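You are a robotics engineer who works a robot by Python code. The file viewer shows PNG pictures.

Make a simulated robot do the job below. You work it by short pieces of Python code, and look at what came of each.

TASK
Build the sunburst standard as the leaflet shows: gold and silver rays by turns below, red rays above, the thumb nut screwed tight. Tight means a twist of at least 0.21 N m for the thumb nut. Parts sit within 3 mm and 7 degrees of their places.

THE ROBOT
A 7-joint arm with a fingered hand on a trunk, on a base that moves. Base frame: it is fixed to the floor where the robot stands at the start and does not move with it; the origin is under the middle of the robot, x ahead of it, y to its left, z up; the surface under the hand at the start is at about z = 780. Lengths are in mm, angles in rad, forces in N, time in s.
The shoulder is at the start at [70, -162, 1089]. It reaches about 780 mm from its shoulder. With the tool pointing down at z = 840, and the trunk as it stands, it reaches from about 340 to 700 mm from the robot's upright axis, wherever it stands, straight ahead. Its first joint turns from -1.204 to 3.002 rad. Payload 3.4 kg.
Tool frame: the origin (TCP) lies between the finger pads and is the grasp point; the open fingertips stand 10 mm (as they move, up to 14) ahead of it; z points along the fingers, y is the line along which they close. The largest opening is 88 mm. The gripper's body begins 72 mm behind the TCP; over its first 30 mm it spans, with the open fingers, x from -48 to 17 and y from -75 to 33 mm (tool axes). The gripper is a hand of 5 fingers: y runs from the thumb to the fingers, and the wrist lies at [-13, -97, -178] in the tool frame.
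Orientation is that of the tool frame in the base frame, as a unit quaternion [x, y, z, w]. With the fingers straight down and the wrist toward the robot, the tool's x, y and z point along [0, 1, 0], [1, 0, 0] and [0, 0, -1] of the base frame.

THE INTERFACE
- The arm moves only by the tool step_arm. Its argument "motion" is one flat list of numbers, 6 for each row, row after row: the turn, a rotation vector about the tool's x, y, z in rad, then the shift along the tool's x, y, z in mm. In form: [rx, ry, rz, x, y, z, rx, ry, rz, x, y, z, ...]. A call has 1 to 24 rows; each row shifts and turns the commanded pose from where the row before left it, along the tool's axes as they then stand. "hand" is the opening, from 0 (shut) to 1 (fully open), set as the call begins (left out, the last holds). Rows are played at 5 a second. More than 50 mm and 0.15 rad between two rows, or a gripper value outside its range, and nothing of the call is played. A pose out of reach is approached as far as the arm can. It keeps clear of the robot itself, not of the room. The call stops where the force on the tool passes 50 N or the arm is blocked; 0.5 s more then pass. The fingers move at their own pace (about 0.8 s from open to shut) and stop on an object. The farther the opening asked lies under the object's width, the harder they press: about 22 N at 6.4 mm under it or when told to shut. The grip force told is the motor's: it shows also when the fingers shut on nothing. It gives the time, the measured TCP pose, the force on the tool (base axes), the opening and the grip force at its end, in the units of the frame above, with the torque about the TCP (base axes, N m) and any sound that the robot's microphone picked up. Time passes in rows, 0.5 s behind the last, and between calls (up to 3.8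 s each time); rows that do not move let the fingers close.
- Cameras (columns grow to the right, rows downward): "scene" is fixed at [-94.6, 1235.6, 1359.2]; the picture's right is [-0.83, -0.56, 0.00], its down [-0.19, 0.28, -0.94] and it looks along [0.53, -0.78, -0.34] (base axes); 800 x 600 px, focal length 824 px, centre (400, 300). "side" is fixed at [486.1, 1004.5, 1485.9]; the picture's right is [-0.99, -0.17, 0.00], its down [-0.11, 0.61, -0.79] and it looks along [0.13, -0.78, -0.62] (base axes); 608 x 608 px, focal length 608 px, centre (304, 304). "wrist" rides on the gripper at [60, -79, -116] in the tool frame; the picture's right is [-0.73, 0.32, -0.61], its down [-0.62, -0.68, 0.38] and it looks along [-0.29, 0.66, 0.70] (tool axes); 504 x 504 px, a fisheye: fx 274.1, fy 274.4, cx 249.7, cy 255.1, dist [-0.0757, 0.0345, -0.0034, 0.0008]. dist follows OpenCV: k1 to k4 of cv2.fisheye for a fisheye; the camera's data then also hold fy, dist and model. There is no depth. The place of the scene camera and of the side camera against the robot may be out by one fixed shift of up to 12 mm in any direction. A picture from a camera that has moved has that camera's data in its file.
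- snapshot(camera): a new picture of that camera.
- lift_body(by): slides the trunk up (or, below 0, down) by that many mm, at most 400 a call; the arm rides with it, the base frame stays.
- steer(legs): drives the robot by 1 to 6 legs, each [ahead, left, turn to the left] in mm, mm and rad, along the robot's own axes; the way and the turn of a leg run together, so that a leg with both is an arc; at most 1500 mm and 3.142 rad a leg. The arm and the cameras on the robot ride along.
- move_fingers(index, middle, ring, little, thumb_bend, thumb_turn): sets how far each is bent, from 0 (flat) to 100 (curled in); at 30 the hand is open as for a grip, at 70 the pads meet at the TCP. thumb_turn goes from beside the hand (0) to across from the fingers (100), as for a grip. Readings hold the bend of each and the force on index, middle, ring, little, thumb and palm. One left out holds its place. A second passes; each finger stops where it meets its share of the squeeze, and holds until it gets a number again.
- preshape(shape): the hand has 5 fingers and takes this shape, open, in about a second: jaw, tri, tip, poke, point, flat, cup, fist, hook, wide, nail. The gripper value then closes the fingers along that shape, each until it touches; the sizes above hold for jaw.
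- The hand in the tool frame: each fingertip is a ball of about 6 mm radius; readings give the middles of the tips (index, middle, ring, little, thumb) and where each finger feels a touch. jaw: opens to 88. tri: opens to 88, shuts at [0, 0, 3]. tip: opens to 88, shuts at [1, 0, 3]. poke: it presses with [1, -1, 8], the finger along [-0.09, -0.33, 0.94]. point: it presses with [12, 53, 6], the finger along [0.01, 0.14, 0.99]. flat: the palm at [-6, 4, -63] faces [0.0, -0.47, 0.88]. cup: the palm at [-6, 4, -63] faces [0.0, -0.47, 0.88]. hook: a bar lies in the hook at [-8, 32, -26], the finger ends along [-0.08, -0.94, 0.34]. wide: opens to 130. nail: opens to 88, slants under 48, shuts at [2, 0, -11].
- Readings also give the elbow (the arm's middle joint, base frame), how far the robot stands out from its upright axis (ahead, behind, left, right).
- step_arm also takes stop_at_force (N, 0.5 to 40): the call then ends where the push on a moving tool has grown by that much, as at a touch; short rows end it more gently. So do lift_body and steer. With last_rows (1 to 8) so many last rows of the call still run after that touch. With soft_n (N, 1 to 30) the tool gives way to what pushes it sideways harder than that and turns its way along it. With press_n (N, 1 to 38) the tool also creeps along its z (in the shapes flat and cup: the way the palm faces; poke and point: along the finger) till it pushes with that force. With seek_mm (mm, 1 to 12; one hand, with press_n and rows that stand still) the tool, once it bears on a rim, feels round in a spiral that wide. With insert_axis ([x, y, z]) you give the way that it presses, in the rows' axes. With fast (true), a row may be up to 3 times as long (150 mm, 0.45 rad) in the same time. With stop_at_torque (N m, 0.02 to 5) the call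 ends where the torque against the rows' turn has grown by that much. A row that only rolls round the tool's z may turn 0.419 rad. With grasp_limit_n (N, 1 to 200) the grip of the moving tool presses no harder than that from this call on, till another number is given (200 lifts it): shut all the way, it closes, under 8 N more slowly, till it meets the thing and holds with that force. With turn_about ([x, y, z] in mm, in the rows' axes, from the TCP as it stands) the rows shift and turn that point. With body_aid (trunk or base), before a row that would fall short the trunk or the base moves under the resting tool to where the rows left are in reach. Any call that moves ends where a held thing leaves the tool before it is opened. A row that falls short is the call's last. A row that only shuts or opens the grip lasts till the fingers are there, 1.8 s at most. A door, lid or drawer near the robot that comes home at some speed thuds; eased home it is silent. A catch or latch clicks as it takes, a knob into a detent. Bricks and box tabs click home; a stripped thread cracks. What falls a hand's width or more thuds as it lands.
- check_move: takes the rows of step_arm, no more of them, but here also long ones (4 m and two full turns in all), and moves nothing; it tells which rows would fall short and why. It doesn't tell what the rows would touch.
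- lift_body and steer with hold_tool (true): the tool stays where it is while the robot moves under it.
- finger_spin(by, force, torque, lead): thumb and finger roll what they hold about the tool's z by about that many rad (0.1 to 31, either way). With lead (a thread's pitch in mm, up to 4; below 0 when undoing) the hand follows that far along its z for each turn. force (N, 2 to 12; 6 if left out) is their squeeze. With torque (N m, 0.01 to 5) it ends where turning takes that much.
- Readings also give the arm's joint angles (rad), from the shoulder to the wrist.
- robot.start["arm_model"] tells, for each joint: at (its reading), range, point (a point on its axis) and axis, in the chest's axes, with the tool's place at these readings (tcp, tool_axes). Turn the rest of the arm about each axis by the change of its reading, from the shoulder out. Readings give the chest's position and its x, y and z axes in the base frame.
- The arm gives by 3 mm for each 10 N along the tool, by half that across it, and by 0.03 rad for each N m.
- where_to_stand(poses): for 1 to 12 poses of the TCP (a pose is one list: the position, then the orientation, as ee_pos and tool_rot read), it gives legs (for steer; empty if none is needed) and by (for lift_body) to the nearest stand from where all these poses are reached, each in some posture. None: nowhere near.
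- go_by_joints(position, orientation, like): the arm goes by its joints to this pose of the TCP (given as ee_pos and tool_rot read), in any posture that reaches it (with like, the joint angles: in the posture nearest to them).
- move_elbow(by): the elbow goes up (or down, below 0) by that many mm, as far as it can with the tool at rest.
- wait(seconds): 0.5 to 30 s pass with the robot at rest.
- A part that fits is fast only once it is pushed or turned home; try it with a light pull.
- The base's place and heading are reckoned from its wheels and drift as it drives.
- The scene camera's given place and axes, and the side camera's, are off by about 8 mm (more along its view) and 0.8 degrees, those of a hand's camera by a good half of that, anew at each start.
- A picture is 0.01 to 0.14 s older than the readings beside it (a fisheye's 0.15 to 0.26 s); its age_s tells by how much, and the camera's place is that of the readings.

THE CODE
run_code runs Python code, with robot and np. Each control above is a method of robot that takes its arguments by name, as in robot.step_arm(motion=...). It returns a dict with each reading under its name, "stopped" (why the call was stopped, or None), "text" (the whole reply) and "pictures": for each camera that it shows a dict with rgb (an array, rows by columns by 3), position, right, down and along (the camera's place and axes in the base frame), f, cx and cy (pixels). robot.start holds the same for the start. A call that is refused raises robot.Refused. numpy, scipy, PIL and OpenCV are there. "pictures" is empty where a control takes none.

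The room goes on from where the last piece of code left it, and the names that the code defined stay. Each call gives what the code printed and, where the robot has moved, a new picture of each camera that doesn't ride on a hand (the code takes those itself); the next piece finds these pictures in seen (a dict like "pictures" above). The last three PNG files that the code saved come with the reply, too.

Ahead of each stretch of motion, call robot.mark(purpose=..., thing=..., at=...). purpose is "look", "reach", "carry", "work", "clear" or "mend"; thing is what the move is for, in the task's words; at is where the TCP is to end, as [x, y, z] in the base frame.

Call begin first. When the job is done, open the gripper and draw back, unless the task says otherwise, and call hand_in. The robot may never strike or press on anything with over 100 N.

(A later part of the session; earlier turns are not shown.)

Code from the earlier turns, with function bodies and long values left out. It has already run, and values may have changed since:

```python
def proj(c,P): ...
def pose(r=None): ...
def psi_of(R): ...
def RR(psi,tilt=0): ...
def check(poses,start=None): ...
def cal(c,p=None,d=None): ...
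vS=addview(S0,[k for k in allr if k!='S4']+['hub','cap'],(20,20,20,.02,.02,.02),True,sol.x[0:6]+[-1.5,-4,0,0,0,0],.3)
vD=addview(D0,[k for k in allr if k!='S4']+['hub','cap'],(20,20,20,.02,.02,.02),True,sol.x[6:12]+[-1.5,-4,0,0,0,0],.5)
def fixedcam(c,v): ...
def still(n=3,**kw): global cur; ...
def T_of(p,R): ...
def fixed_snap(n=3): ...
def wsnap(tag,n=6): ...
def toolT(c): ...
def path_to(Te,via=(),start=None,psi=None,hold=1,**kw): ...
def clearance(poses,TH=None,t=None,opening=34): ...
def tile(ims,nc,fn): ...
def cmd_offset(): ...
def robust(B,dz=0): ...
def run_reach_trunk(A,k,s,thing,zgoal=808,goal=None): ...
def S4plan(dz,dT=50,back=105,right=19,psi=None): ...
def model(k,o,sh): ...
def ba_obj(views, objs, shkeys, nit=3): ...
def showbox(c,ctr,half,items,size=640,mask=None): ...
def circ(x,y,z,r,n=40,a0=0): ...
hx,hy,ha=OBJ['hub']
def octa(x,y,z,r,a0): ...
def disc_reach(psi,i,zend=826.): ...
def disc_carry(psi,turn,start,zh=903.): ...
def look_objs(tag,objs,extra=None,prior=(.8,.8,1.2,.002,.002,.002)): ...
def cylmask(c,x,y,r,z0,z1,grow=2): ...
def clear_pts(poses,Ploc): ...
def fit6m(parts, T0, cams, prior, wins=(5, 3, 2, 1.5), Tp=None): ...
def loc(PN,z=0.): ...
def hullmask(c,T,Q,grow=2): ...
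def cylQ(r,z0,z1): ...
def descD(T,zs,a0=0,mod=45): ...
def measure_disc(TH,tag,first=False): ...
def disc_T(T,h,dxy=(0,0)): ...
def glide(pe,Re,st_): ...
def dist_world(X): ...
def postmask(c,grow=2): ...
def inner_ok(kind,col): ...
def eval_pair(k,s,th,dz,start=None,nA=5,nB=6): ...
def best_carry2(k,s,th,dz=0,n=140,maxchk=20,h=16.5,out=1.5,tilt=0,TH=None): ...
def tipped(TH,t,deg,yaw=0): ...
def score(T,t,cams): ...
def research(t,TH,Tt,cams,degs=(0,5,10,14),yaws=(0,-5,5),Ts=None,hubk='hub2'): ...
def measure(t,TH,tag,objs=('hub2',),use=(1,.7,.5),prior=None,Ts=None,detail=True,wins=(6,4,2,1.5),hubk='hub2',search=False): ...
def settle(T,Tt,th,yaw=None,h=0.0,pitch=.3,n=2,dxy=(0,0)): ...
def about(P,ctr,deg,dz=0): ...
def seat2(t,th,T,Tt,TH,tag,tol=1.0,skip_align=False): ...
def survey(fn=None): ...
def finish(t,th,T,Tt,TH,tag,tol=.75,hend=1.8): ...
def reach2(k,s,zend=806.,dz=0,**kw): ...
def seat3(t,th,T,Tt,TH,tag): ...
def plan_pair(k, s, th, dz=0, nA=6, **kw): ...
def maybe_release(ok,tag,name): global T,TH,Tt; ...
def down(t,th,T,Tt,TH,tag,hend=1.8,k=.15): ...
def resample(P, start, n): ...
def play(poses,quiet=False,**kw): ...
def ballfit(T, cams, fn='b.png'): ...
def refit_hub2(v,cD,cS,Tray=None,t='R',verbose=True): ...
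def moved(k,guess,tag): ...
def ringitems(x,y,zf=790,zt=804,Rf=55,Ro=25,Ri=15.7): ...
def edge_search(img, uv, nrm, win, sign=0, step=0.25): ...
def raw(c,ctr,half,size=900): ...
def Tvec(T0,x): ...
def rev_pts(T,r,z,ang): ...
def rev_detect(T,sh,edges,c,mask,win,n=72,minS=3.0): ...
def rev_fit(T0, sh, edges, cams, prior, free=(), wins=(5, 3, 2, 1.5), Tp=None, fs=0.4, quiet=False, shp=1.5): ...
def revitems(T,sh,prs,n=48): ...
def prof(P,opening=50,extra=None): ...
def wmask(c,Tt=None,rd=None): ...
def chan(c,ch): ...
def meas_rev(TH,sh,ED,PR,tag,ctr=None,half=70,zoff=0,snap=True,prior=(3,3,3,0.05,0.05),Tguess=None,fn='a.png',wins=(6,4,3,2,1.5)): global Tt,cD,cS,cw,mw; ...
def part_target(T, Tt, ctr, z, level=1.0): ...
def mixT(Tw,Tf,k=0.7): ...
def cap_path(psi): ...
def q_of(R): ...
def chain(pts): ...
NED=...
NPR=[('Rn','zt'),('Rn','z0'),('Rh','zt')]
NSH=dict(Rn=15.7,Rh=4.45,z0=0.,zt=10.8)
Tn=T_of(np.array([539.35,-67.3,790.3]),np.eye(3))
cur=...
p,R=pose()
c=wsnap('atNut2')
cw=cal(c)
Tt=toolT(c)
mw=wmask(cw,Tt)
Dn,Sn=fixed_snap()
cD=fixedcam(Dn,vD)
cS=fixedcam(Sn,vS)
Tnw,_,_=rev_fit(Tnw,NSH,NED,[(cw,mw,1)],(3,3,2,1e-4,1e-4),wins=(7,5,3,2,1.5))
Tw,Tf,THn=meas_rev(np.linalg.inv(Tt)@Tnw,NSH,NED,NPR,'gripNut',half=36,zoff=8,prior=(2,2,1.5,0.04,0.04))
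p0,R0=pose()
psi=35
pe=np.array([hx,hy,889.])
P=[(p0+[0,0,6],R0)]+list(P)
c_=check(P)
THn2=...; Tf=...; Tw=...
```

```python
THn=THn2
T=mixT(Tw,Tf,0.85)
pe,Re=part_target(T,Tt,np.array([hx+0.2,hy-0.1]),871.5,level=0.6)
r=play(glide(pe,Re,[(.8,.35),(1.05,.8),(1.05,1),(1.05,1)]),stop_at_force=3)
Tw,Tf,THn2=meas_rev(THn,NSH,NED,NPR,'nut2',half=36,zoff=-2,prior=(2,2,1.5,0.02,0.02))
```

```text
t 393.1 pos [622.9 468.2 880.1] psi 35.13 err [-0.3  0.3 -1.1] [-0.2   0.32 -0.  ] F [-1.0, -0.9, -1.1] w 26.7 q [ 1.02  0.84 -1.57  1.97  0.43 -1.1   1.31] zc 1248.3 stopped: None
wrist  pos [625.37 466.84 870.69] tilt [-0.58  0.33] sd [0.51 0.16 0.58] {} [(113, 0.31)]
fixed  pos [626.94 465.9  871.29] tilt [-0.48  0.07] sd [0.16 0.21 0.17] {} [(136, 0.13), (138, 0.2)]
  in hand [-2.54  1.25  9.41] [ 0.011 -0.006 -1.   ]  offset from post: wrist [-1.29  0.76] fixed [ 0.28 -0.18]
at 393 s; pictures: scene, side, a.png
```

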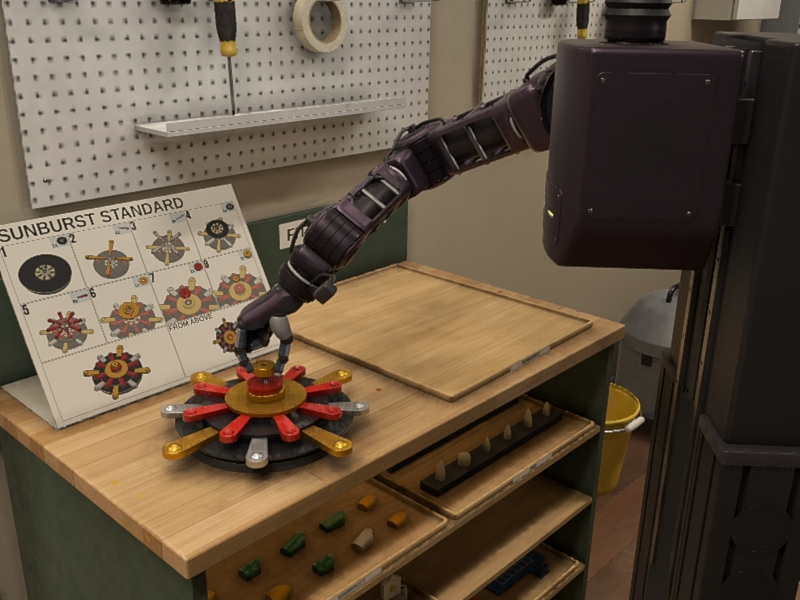

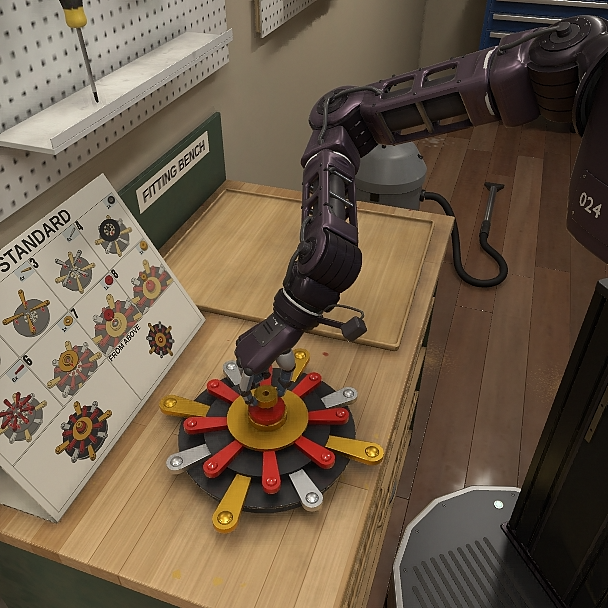

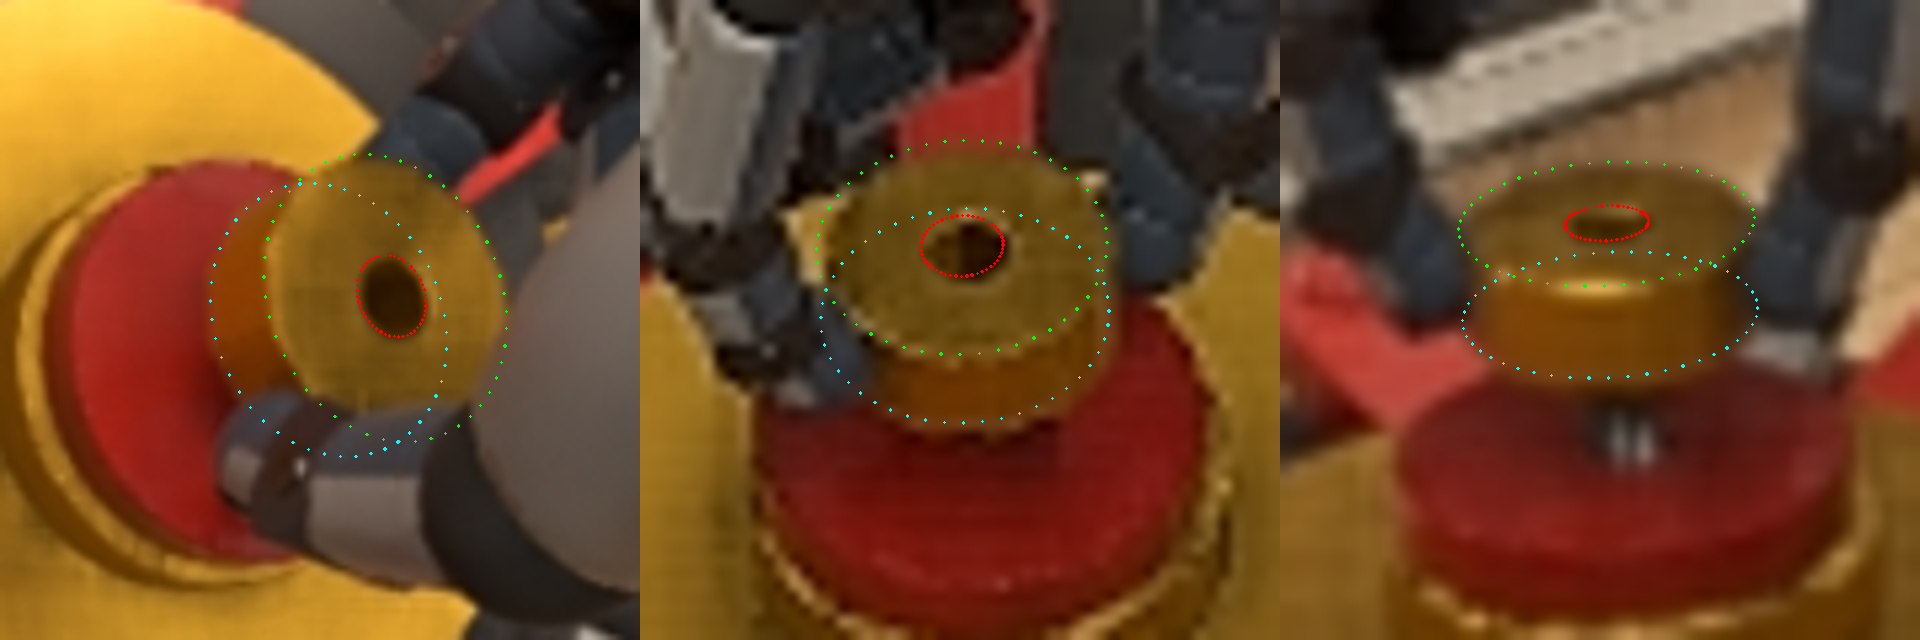

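```python
p,R=pose()
zs=[-1.2,-2.4,-3.6,-4.8,-6,-7.2,-8.4,-9.6,-10.8,-10.8]
r=play([(p+[0,0,z],R) for z in zs],stop_at_force=2.5)
print(cur['finger forces'],cur['fingertips'],cur['finger_force'],cur.get('sound'))
Tw,Tf,THn2=meas_rev(THn,NSH,NED,NPR,'nut3',half=36,zoff=-2,prior=(2,2,1.5,0.04,0.04))
```

```text
t 394.9 pos [624.7 468.1 874.4] psi 35.13 err [ 1.8 -0.1  5.1] [-0.05 -0.1   0.  ] F [0.4, 0.9, -0.5] w 27.0 q [ 1.01  0.84 -1.57  1.96  0.41 -1.09  1.31] zc 1248.2 stopped: stopped in row 6: the force on the tool changed by as much as was asked; the commanded pose now lies on the row's line, as far along as the tool got
[8.5, 0.0, 0.1, 0.0, 7.2, 0.1] [[-0.6, 19.1, 3.6], [-7.6, -1.8, -49.0], [-20.7, -3.5, -55.1], [-30.4, -3.8, -59.2], [-0.5, -19.0, 2.0]] 10.0 None
wrist  pos [628.7  465.96 864.4 ] tilt [-0.84 -0.66] sd [0.52 0.2  0.56] {} [(110, 0.19)]
fixed  pos [627.82 465.39 865.51] tilt [-0.31 -0.74] sd [0.16 0.22 0.17] {} [(140, 0.17), (143, 0.19)]
  in hand [-4.04  2.04 10.  ] [-0.002 -0.019 -1.   ]  offset from post: wrist [ 2.04 -0.12] fixed [ 1.16 -0.69]
at 395 s; pictures: scene, side, a.png
```

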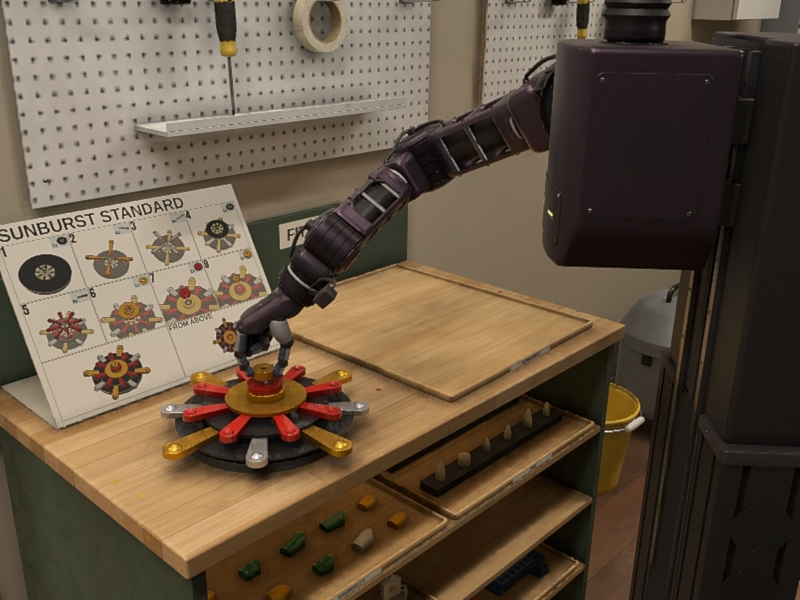

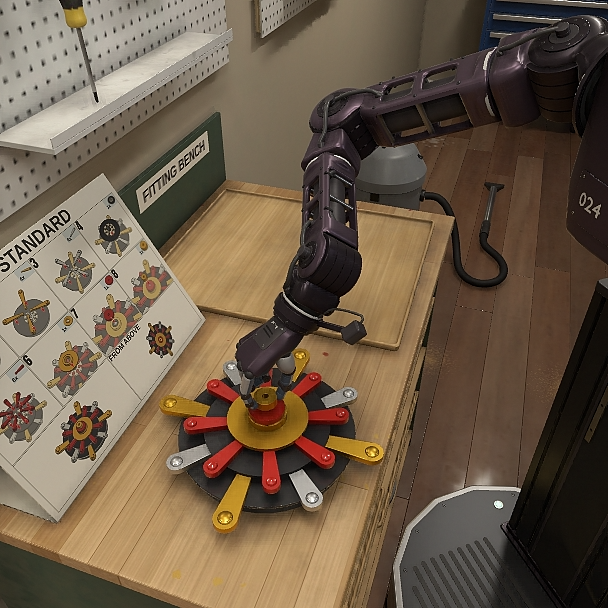

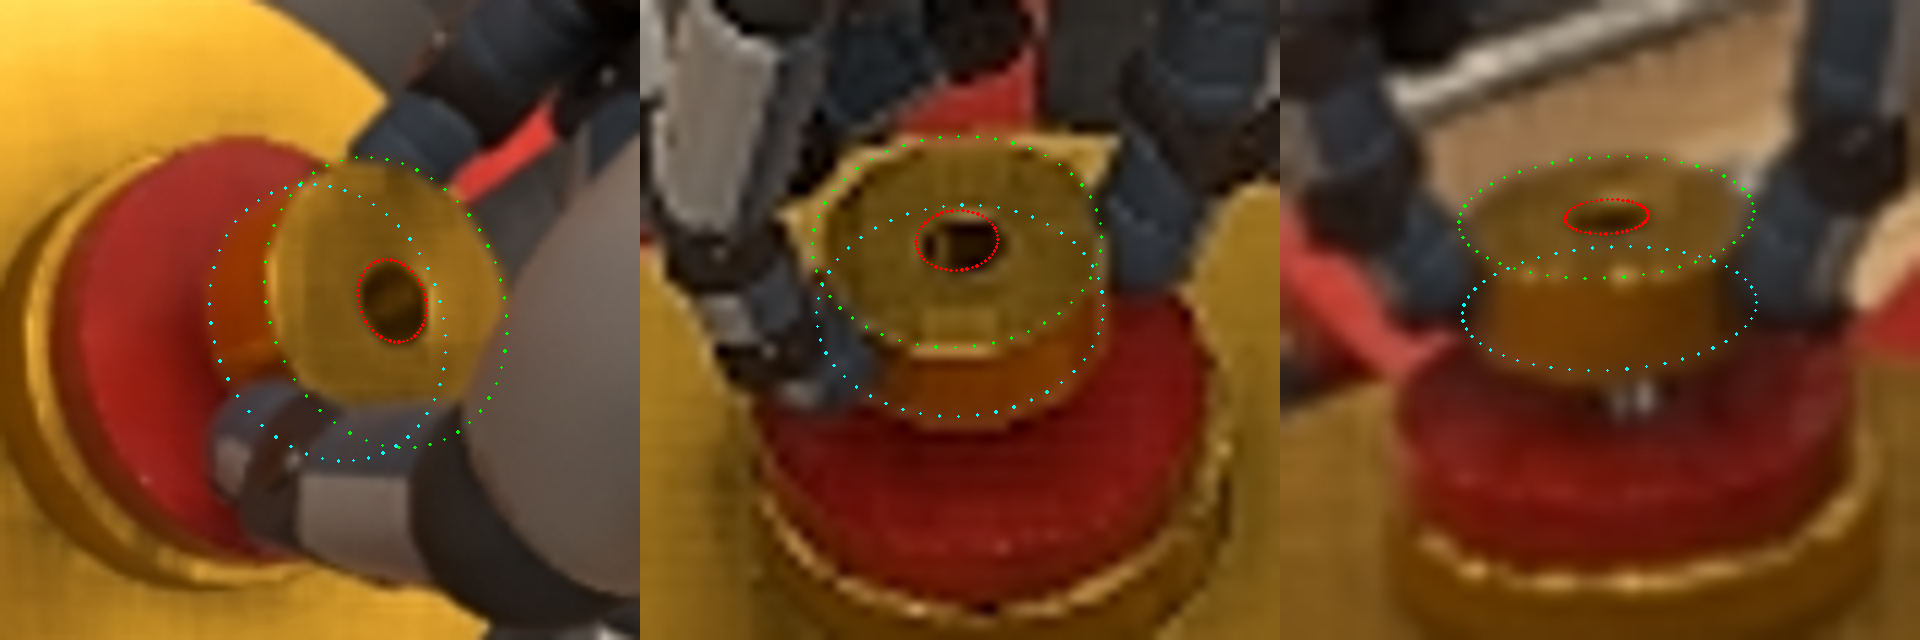

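```python
def nut_phase(c,T,mask,sh=None):
    sh=sh or NSH
    a=np.radians(np.arange(0,360,2.))
    uv=proj(c,rev_pts(T,sh['Rn'],sh['zt'],a)); o=proj(c,rev_pts(T,sh['Rn']+1,sh['zt'],a))-uv; k=np.linalg.norm(o,axis=1)
    return uv
Tf0=Tf.copy(); cw0=cw
robot.mark(purpose='work',thing='thumb nut',at=[624.7,468.1,868.])
r=robot.finger_spin(by=3.14,lead=2.0,torque=0.08,force=6); cur=r; print(r['text'])
Tw,Tf,THn2=meas_rev(THn,NSH,NED,NPR,'nut4',half=36,zoff=-2,prior=(2,2,2,0.04,0.04),Tguess=T_of(np.array([hx+.3,hy-.2,864.5]),np.eye(3)))
```

```text
time: 407.6
ee_pos: [624.9, 467.6, 874.4]
tool_rot: [0.461, 0.888, 0.0, 0.001]
contact_force: [-0.6, -0.2, 0.5]
moment: [0.01, -0.03, 0.0]
width: 31.7
finger_force: 0.0
shape: tip
bend: [56.0, 96.0, 98.0, 98.0, 58.0, 100.0]
finger forces: [0.0, 0.0, 0.0, 0.0, 0.0, 0.0]
fingertips: [[8.1, 20.5, 2.8], [-6.9, -2.1, -42.2], [-20.2, -4.4, -50.4], [-31.7, -5.2, -54.4], [-7.6, -20.9, 2.5]]
joint angles: [1.011, 0.84, -1.573, 1.958, 0.414, -1.093, 1.312]
elbow: [556.5, 154.1, 1127.8]
trunk travel left (down, up): [-734.0, 206.0]
robot x, y, heading: [146.9, 346.1, 0.513]
stands out: [519.0, 261.0, 261.0, 435.0]
chest position: [146.3, 346.4, 1248.3]
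chest axes: [[0.8714, 0.4905, -0.0006], [-0.4905, 0.8714, 0.0017], [0.0014, -0.0011, 1.0]]
fingers rolled: 3.142
strokes: 6
wrist  pos [628.46 465.79 863.28] tilt [-0.85 -0.33] sd [0.44 0.12 0.48] {} [(136, 0.21)]
fixed  pos [627.81 465.45 864.9 ] tilt [-0.31 -0.35] sd [0.16 0.2  0.16] {} [(141, 0.07), (154, 0.16)]
  in hand [-3.53  1.86 11.12] [ 0.003 -0.015 -1.   ]  offset from post: wrist [ 1.8 -0.3] fixed [ 1.15 -0.63]
at 408 s; pictures: scene, side, a.png
```

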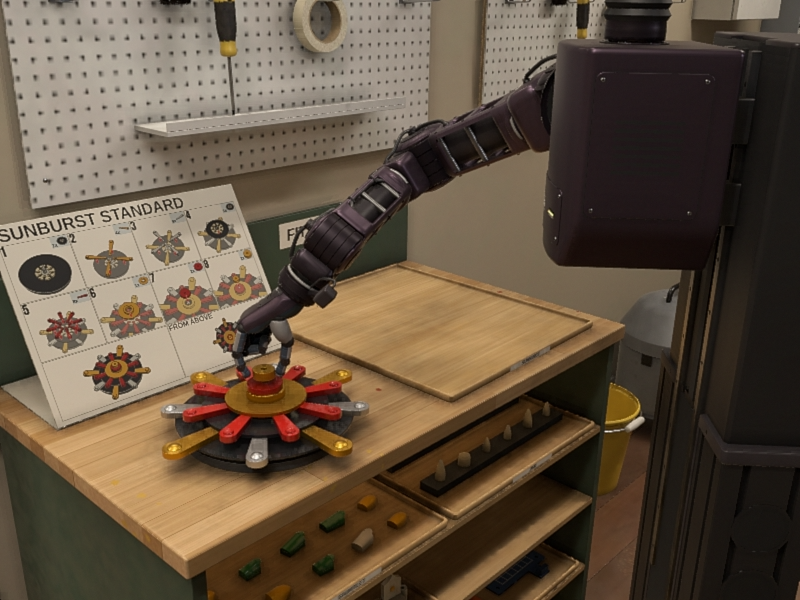

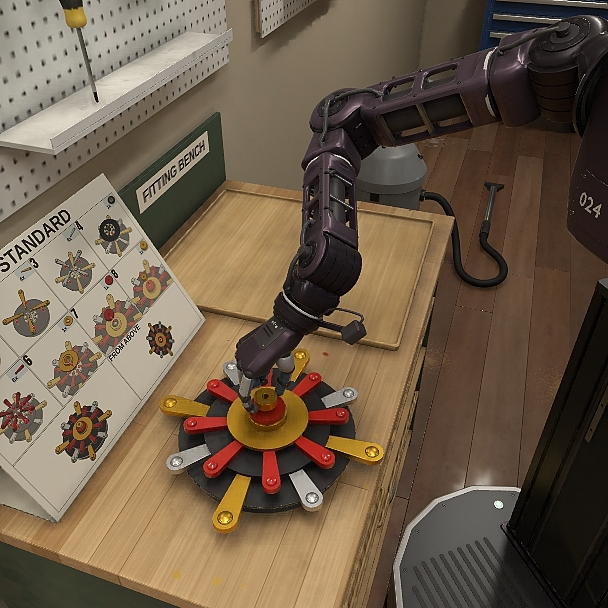

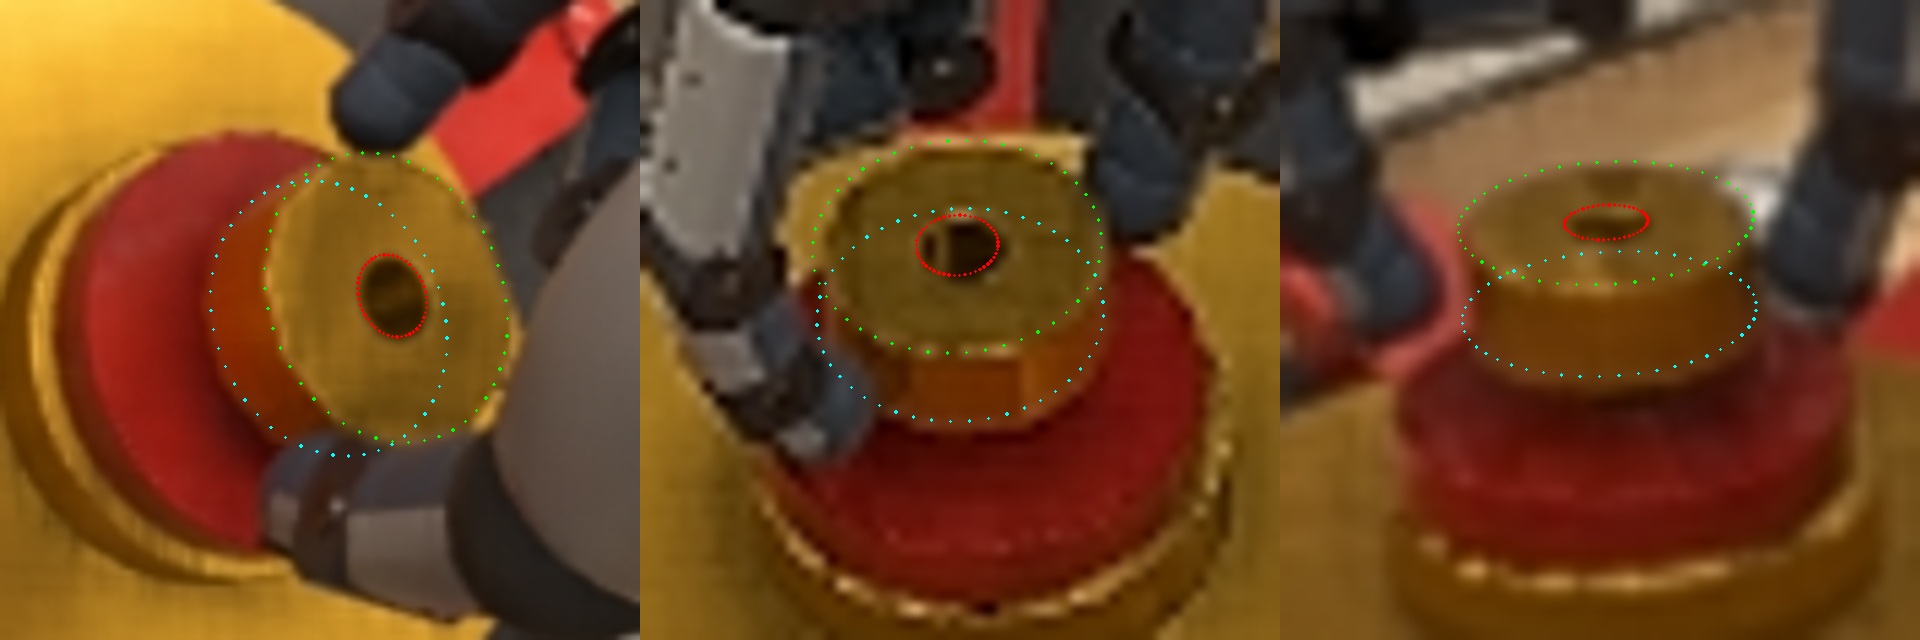

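```python
p,R=pose()
pe=p+R@np.array([-3.0,1.0,1.3])
r=play(glide(pe,R,[(1,1),(1,1)]))
r=robot.finger_spin(by=12.57,lead=1.25,torque=0.08,force=6); cur=r; print(r['text'])
Tw,Tf,THn2=meas_rev(THn,NSH,NED,NPR,'nut5',half=36,zoff=-2,prior=(2,2,2,0.04,0.04),Tguess=T_of(np.array([hx+.8,hy-.4,862.4]),np.eye(3)))
```

```text
t 408.2 pos [626.7 464.7 872.9] psi 35.13 err [-0.7 -1.  -0.2] [0. 0. 0.] F [0.3, -0.4, -0.1] w 34.9 q [ 1.01  0.84 -1.57  1.95  0.41 -1.08  1.31] zc 1248.3 stopped: None
time: 452.1
ee_pos: [627.3, 466.5, 870.7]
tool_rot: [0.46, 0.888, 0.0, 0.0]
contact_force: [-0.3, 0.0, 0.5]
mean force: [0.29, 0.18, 0.11]
moment: [0.01, 0.02, 0.01]
width: 28.7
finger_force: 0.2
shape: tip
bend: [55.0, 96.0, 96.0, 97.0, 61.0, 100.0]
finger forces: [0.0, 0.0, 0.0, 0.1, 0.1, 0.0]
fingertips: [[8.2, 22.1, 4.4], [-6.5, -2.9, -43.0], [-20.6, -6.2, -47.8], [-29.7, -6.3, -52.9], [-7.4, -23.2, 3.0]]
joint angles: [1.004, 0.841, -1.573, 1.946, 0.41, -1.077, 1.309]
elbow: [557.9, 150.2, 1127.7]
trunk travel left (down, up): [-734.0, 206.0]
robot x, y, heading: [146.9, 346.0, 0.513]
stands out: [520.0, 261.0, 261.0, 436.0]
chest position: [146.3, 346.4, 1248.3]
chest axes: [[0.8714, 0.4905, -0.0006], [-0.4905, 0.8714, 0.0017], [0.0014, -0.0011, 1.0]]
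fingers rolled: 12.566
strokes: 21
wrist  pos [628.52 466.72 860.93] tilt [-0.83 -0.84] sd [0.42 0.1  0.46] {} [(149, 0.3)]
fixed  pos [627.93 465.36 861.51] tilt [-0.2  -1.01] sd [0.16 0.21 0.17] {} [(144, 0.18), (158, 0.21)]
  in hand [-0.51  1.13  9.77] [-0.004 -0.021 -1.   ]  offset from post: wrist [1.85 0.64] fixed [ 1.27 -0.73]
at 452 s; pictures: scene, side, a.png
```

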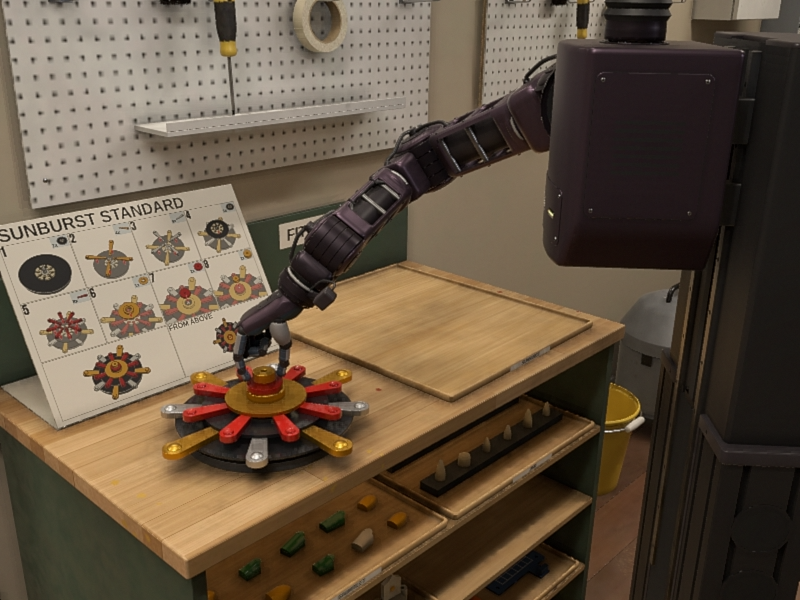

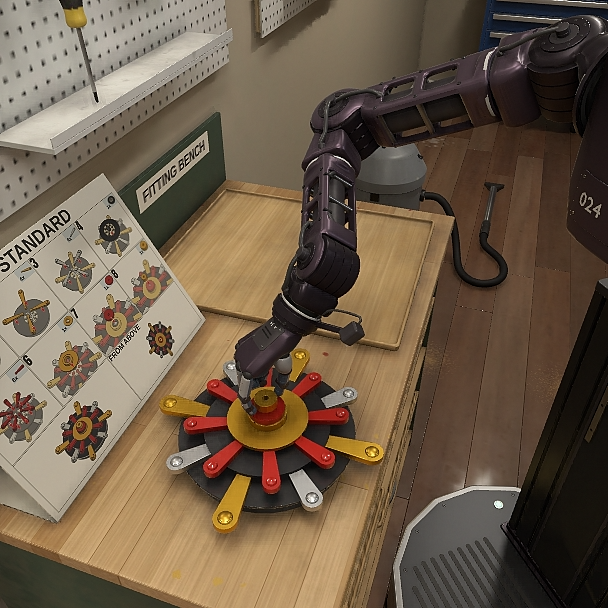

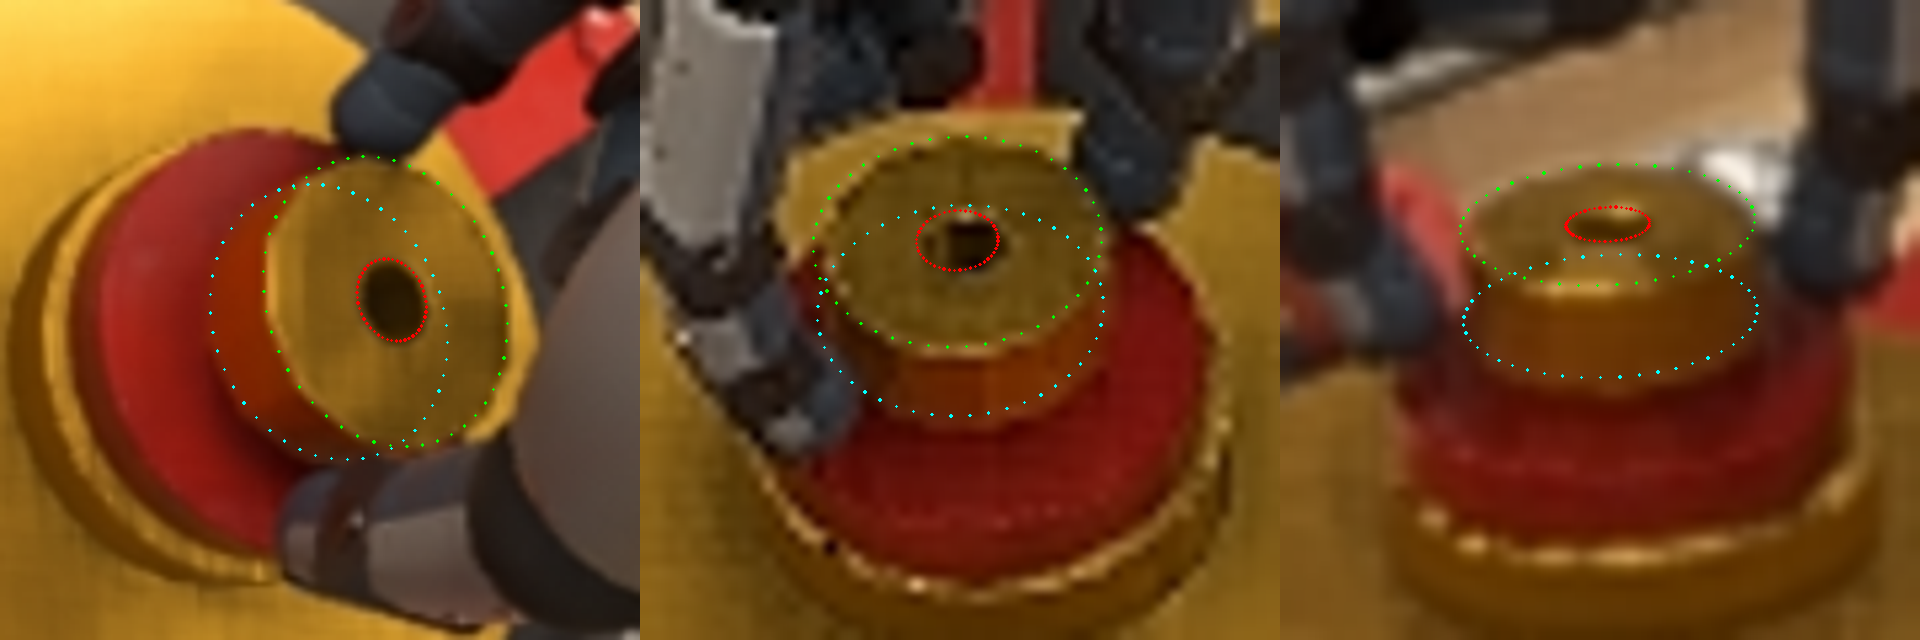

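```python
r=robot.finger_spin(by=12.57,lead=1.5,torque=0.28,force=8); cur=r; print(r['text'])
_es0=edge_search
def edge_search(img,uv,nrm,win,sign=0,step=0.25): return _es0(img,uv-0.5,nrm,win,sign,step)
Tw,Tf,THn2=meas_rev(THn,NSH,NED,NPR,'nut6',half=36,zoff=-2,prior=(2,2,2,0.04,0.04),Tguess=T_of(np.array([hx,hy,859.2]),np.eye(3)))
```

```text
time: 502.6
ee_pos: [627.3, 465.7, 867.2]
tool_rot: [0.46, 0.888, 0.0, 0.0]
contact_force: [-0.1, 0.9, 0.3]
mean force: [-0.4, 0.74, 0.23]
moment: [0.04, -0.01, 0.01]
width: 28.6
finger_force: 5.4
shape: tip
bend: [57.0, 99.0, 100.0, 100.0, 57.0, 100.0]
finger forces: [4.2, 0.0, 0.0, 0.1, 4.1, 0.1]
fingertips: [[1.3, 19.9, 3.6], [-6.3, -3.1, -48.2], [-21.0, -4.0, -54.1], [-30.9, -4.8, -58.6], [-0.4, -20.0, 2.2]]
touch: [[0.1, 16.0, 3.0], -, -, -, [-0.5, -15.6, 2.6]]
joint angles: [0.993, 0.84, -1.569, 1.937, 0.401, -1.072, 1.307]
elbow: [558.8, 151.9, 1124.7]
trunk travel left (down, up): [-734.0, 206.0]
robot x, y, heading: [146.9, 346.0, 0.513]
stands out: [517.0, 261.0, 261.0, 436.0]
chest position: [146.2, 346.6, 1248.3]
chest axes: [[0.8715, 0.4905, -0.0006], [-0.4905, 0.8715, 0.0015], [0.0013, -0.001, 1.0]]
fingers rolled: 11.572
strokes: 21
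stopped: the arm has no room for the strokes
wrist  pos [628.66 465.53 859.63] tilt [-0.85 -0.01] sd [0.55 0.2  0.61] {} [(114, 0.27)]
fixed  pos [627.5  464.87 859.14] tilt [-0.43 -0.2 ] sd [0.16 0.22 0.18] {} [(141, 0.15), (128, 0.23)]
  in hand [-0.93  1.01  7.57] [ 0.008 -0.012 -1.   ]  offset from post: wrist [ 2.   -0.56] fixed [ 0.84 -1.21]
at 503 s; pictures: scene, side, a.png
```

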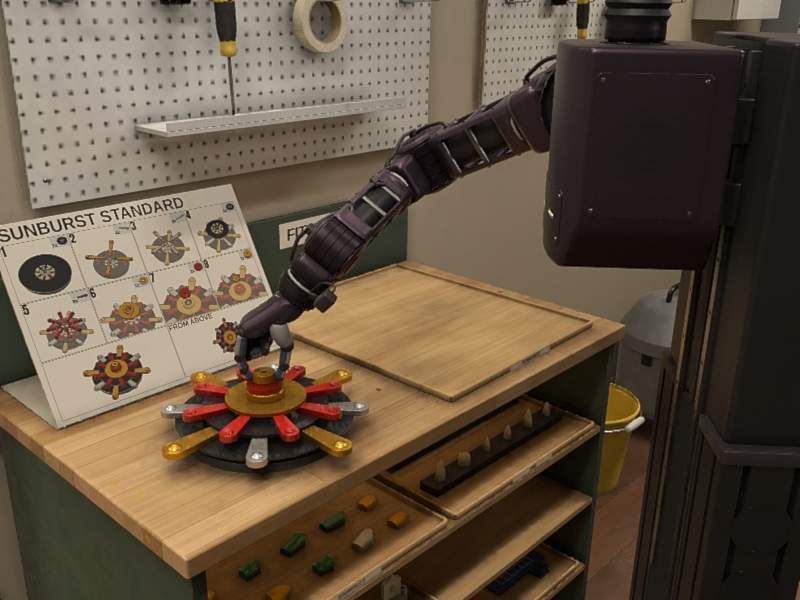

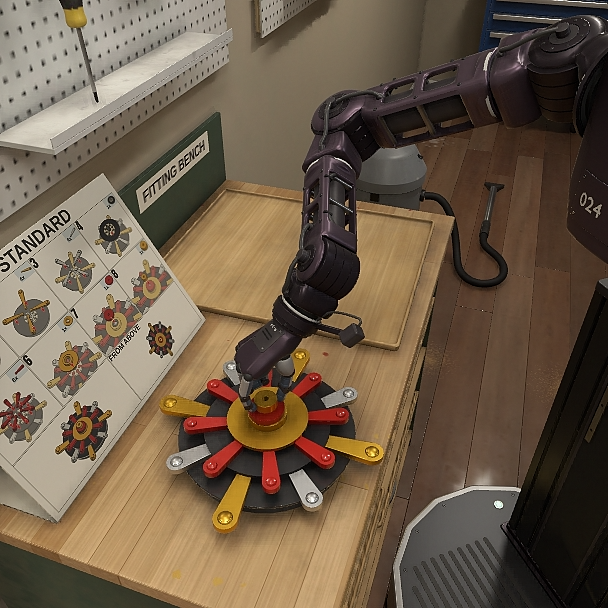

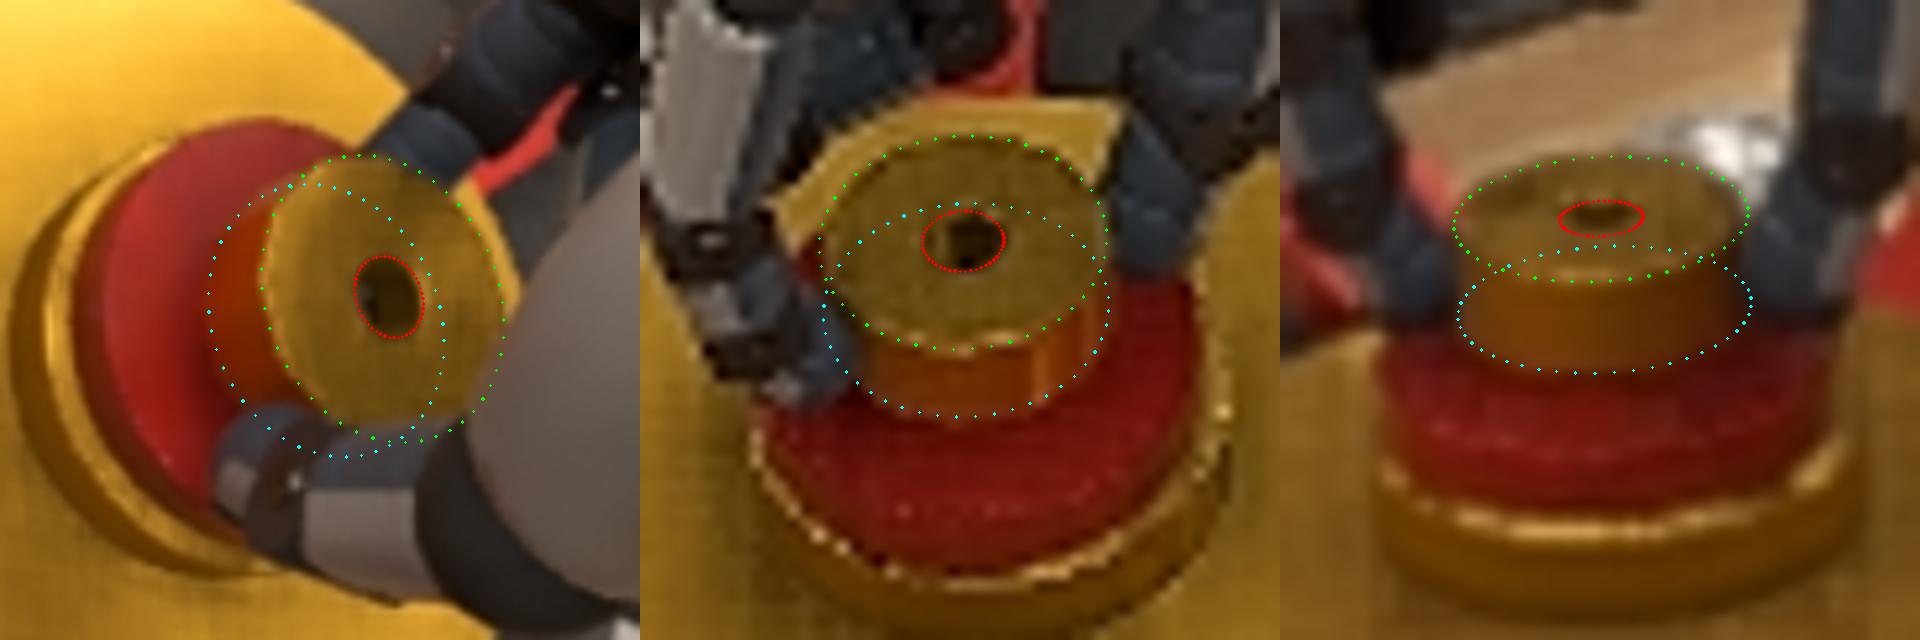

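```python
survey('b.png')
rows=[0,0,0,0,0,0]*3+[0,0,0.035,0,0,0]*21
ck=robot.check_move(motion=rows); print(ck['text'][:300])
if not ck.get('would fall short'):
    robot.mark(purpose='work',thing='thumb nut',at=[627.3,465.7,867.2])
    r=robot.step_arm(motion=rows,hand=0,grasp_limit_n=24,stop_at_torque=0.25); cur=r; print(r['text']); print('psi',psi_of(pose()[1]))
    Tw,Tf,THn2=meas_rev(THn,NSH,NED,NPR,'nut7',half=36,zoff=-2,prior=(2,2,2,0.04,0.04),Tguess=T_of(np.array([hx,hy,859.]),np.eye(3)))
```

```text
hub2 dx -0.30 dy 0.10 yaw 0.18 [0, 0]
pR103 offset along 0.02 across 0.06 height 0.58 yaw 0.79 [(42, 0.08), (42, 0.28)]
pR13 offset along 0.06 across 0.01 height 0.63 yaw -0.46 [(42, 0.11), (39, 0.28)]
pR148 offset along 0.08 across -0.09 height 0.56 yaw 1.32 [(41, 0.1), (42, 0.1)]
pR193 offset along 0.01 across 0.11 height 0.57 yaw -0.39 [(41, 0.09), (42, 0.24)]
pR238 offset along -0.25 across -0.28 height 0.44 yaw 0.20 [(39, 0.07), (39, 0.24)]
pR283 offset along -0.27 across -0.12 height 0.59 yaw -0.76 [(6, 0.08), (28, 0.12)]
pR328 offset along -0.31 across 0.18 height 0.63 yaw 1.01 [(36, 0.08), (4, 0.31)]
pR58 offset along -0.11 across -0.15 height 0.54 yaw -0.51 [(42, 0.07), (41, 0.2)]
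every row is in reach
fingertips at the last pose, as now bent (base frame): [[647.0, 465.0, 864.0], [623.0, 460.0, 916.0], [620.0, 446.0, 922.0], [618.0, 436.0, 926.0], [606.0, 469.0, 866.0]]
time: 507.9
ee_pos: [627.8, 465.4, 867.1]
tool_rot: [0.676, 0.737, 0.0, 0.0]
contact_force: [-2.0, -0.3, 1.1]
moment: [0.0, 0.01, 0.27]
width: 23.3
finger_force: 21.4
shape: tip
bend: [60.0, 100.0, 100.0, 100.0, 60.0, 100.0]
finger forces: [20.8, 0.0, 0.1, 0.0, 22.2, 0.0]
fingertips: [[2.7, 17.3, 2.9], [-6.6, -1.8, -48.8], [-21.5, -2.9, -54.5], [-31.1, -5.3, -59.4], [0.6, -19.2, 1.7]]
touch: [[1.4, 14.5, 3.0], -, -, -, [0.5, -14.7, 2.0]]
joint angles: [1.243, 0.665, -1.894, 1.911, 0.485, -1.398, 1.986]
elbow: [578.1, 213.4, 1155.6]
joints allow a turn about the tool's z of: [1.571, -1.396]
trunk travel left (down, up): [-733.0, 207.0]
robot x, y, heading: [146.9, 346.0, 0.513]
stands out: [518.0, 261.0, 261.0, 401.0]
chest position: [146.8, 345.1, 1246.7]
chest axes: [[0.8715, 0.4904, -0.0004], [-0.4904, 0.8715, 0.0017], [0.0012, -0.0013, 1.0]]
stopped in row 19: the torque grew by the amount asked; the commanded pose is now the measured one
psi 4.943911877344998
wrist  pos [628.27 465.44 860.08] tilt [-0.92 -1.62] sd [0.5 0.3 0.6] {} [(100, 0.18)]
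fixed  pos [627.09 465.42 859.65] tilt [-0.34 -1.21] sd [0.17 0.25 0.2 ] {} [(141, 0.19), (106, 0.23)]
  in hand [-0.01  0.48  7.02] [-0.025 -0.02  -0.999]  offset from post: wrist [ 1.61 -0.64] fixed [ 0.43 -0.67]
at 508 s; pictures: scene, side, b.png, a.png
```

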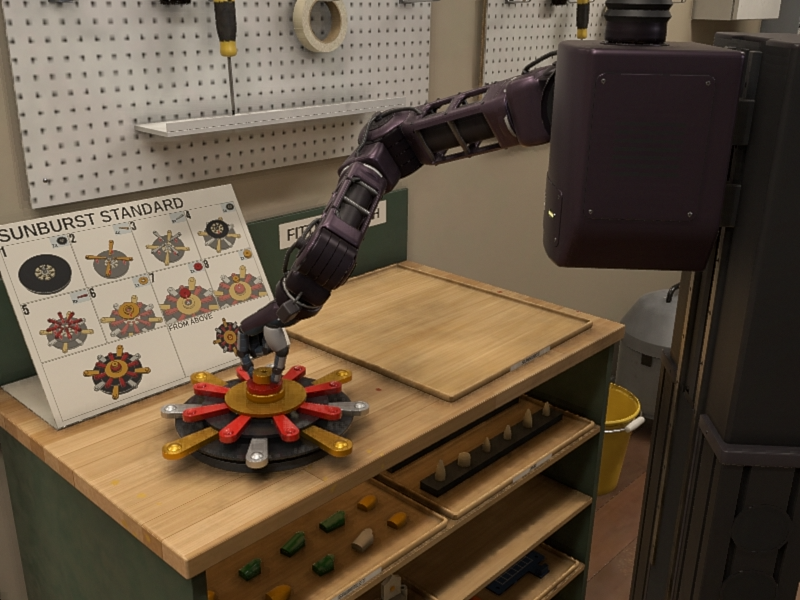

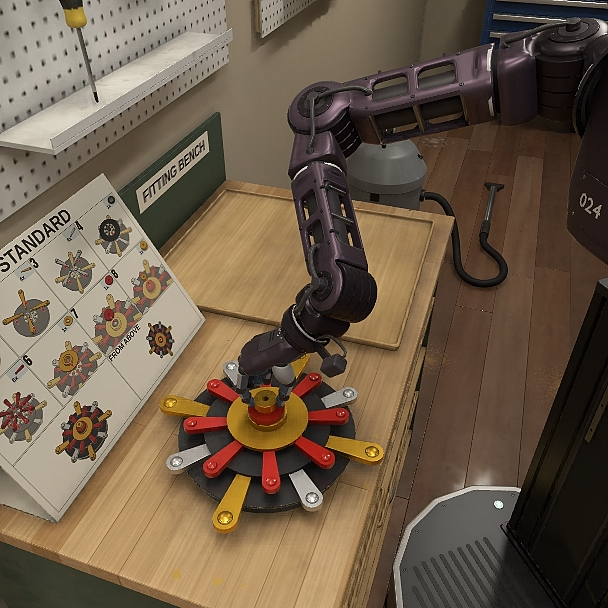

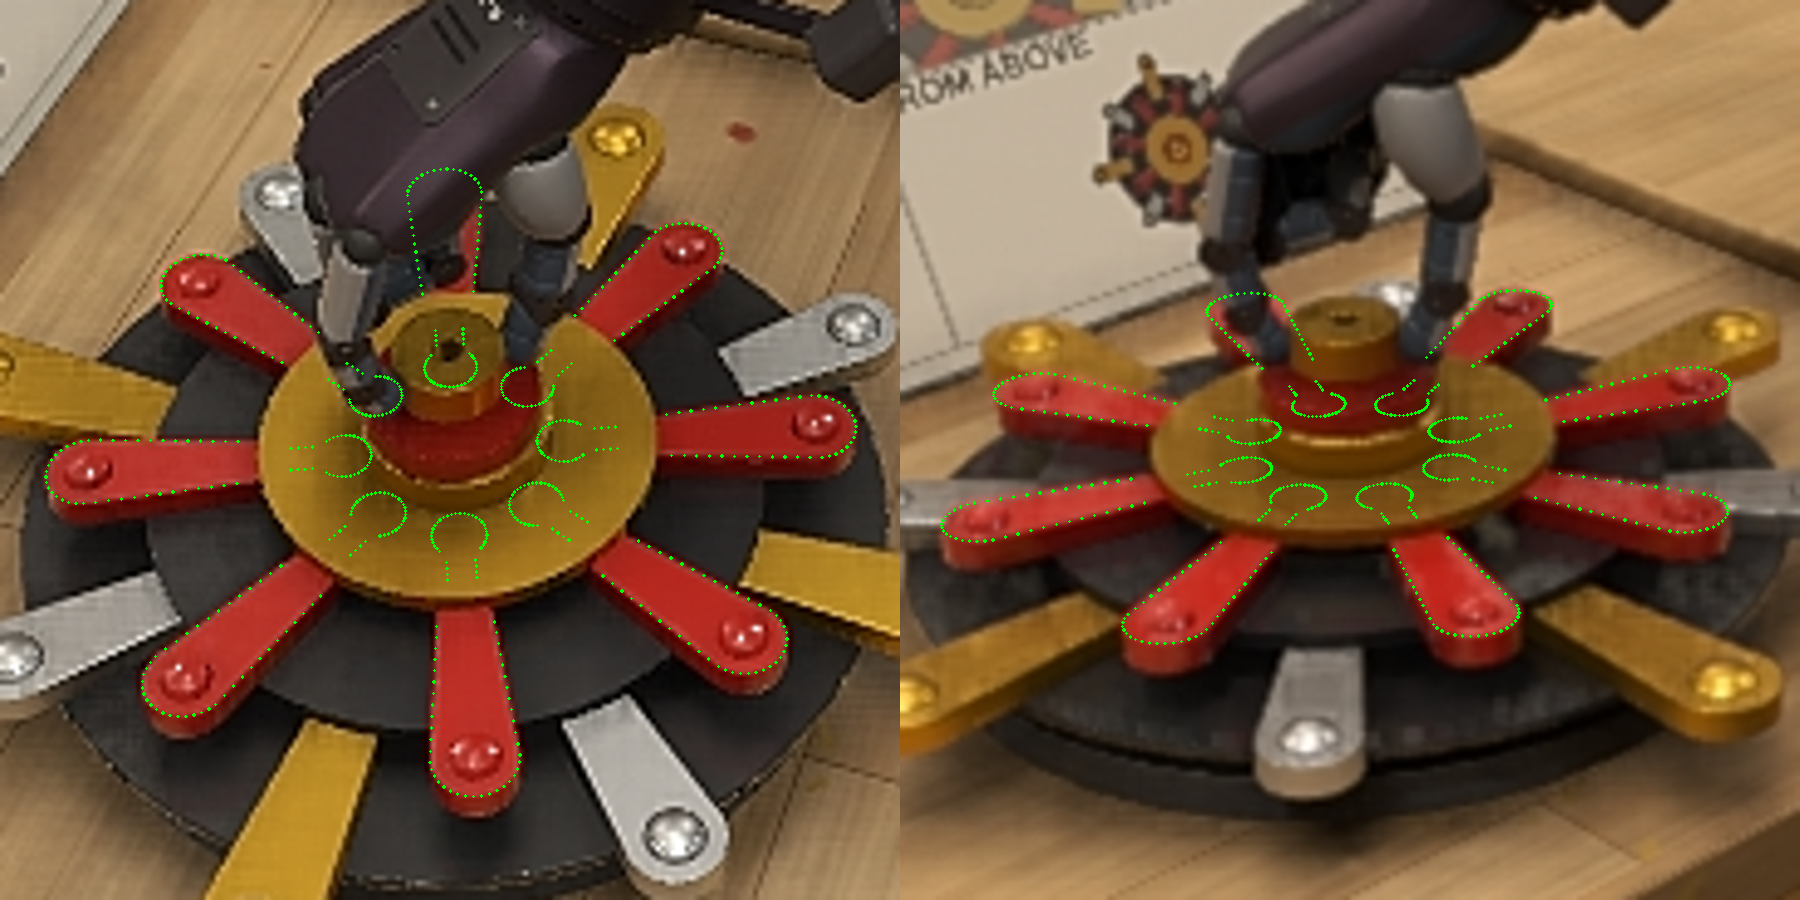

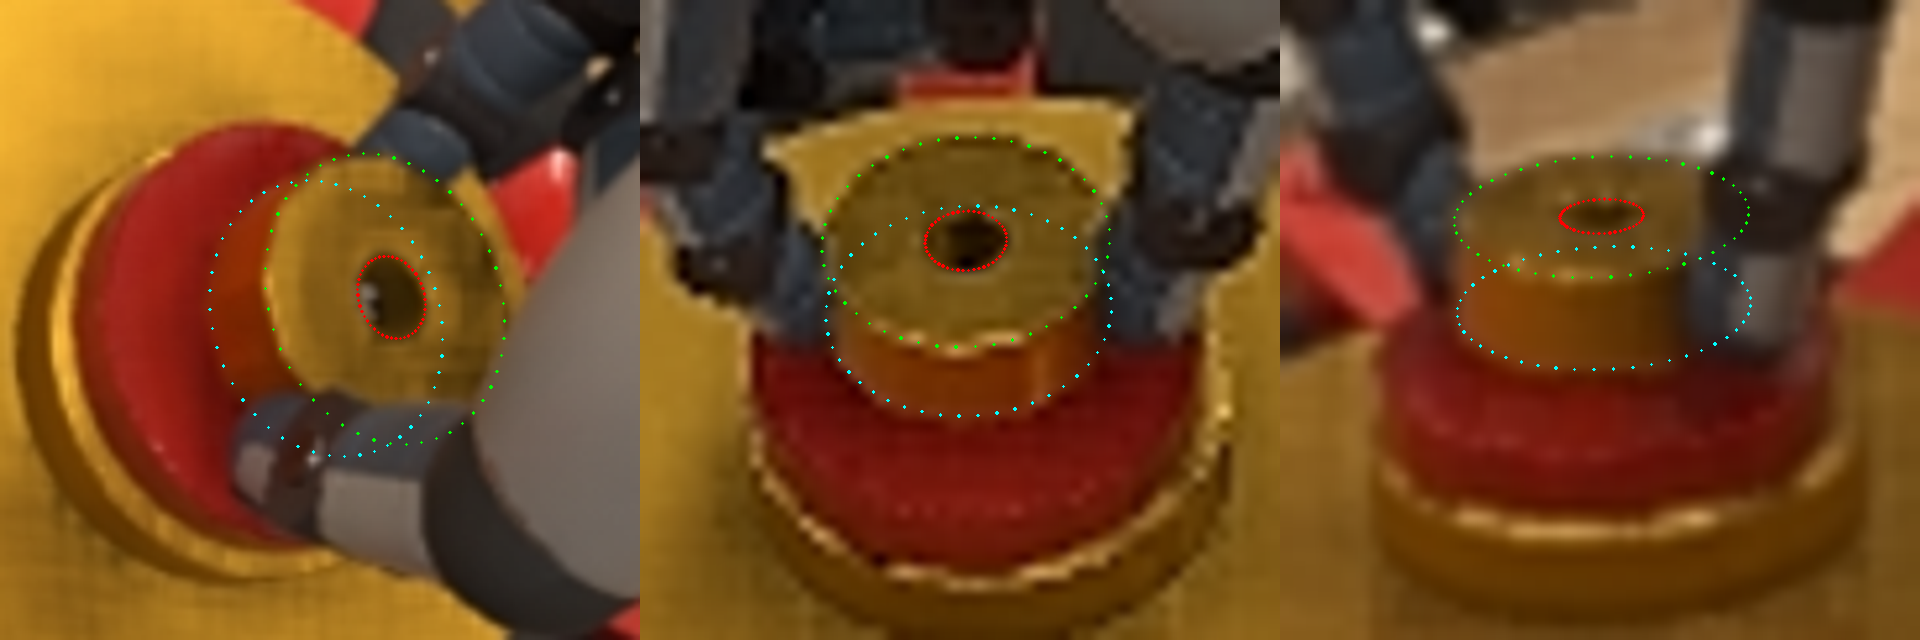

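```python
s=robot.snapshot(camera='side'); print([k for k in s.keys()]); print(s['text'][:400])
if 'moment' in s:
    print([robot.snapshot(camera='side')['moment'] for _ in range(6)])
else:
    for _ in range(2):
        r=robot.wait(seconds=0.5); cur=r; print(r['moment'],r['contact_force'],r.get('mean force'),r['finger forces'],r.get('sound'))
```

```text
['stopped', 'text', 'taken', 'pictures']
taken
[0.03, 0.01, 0.24] [-0.9, -1.7, 0.6] [-1.26, -1.24, 1.03] [20.8, 0.0, 0.0, 0.0, 21.9, 0.1] None
[-0.01, -0.01, 0.31] [0.4, -0.3, 0.4] [-1.01, -1.09, 0.3] [20.3, 0.1, 0.0, 0.0, 20.6, 0.0] None
at 509 s; pictures: scene, side
```

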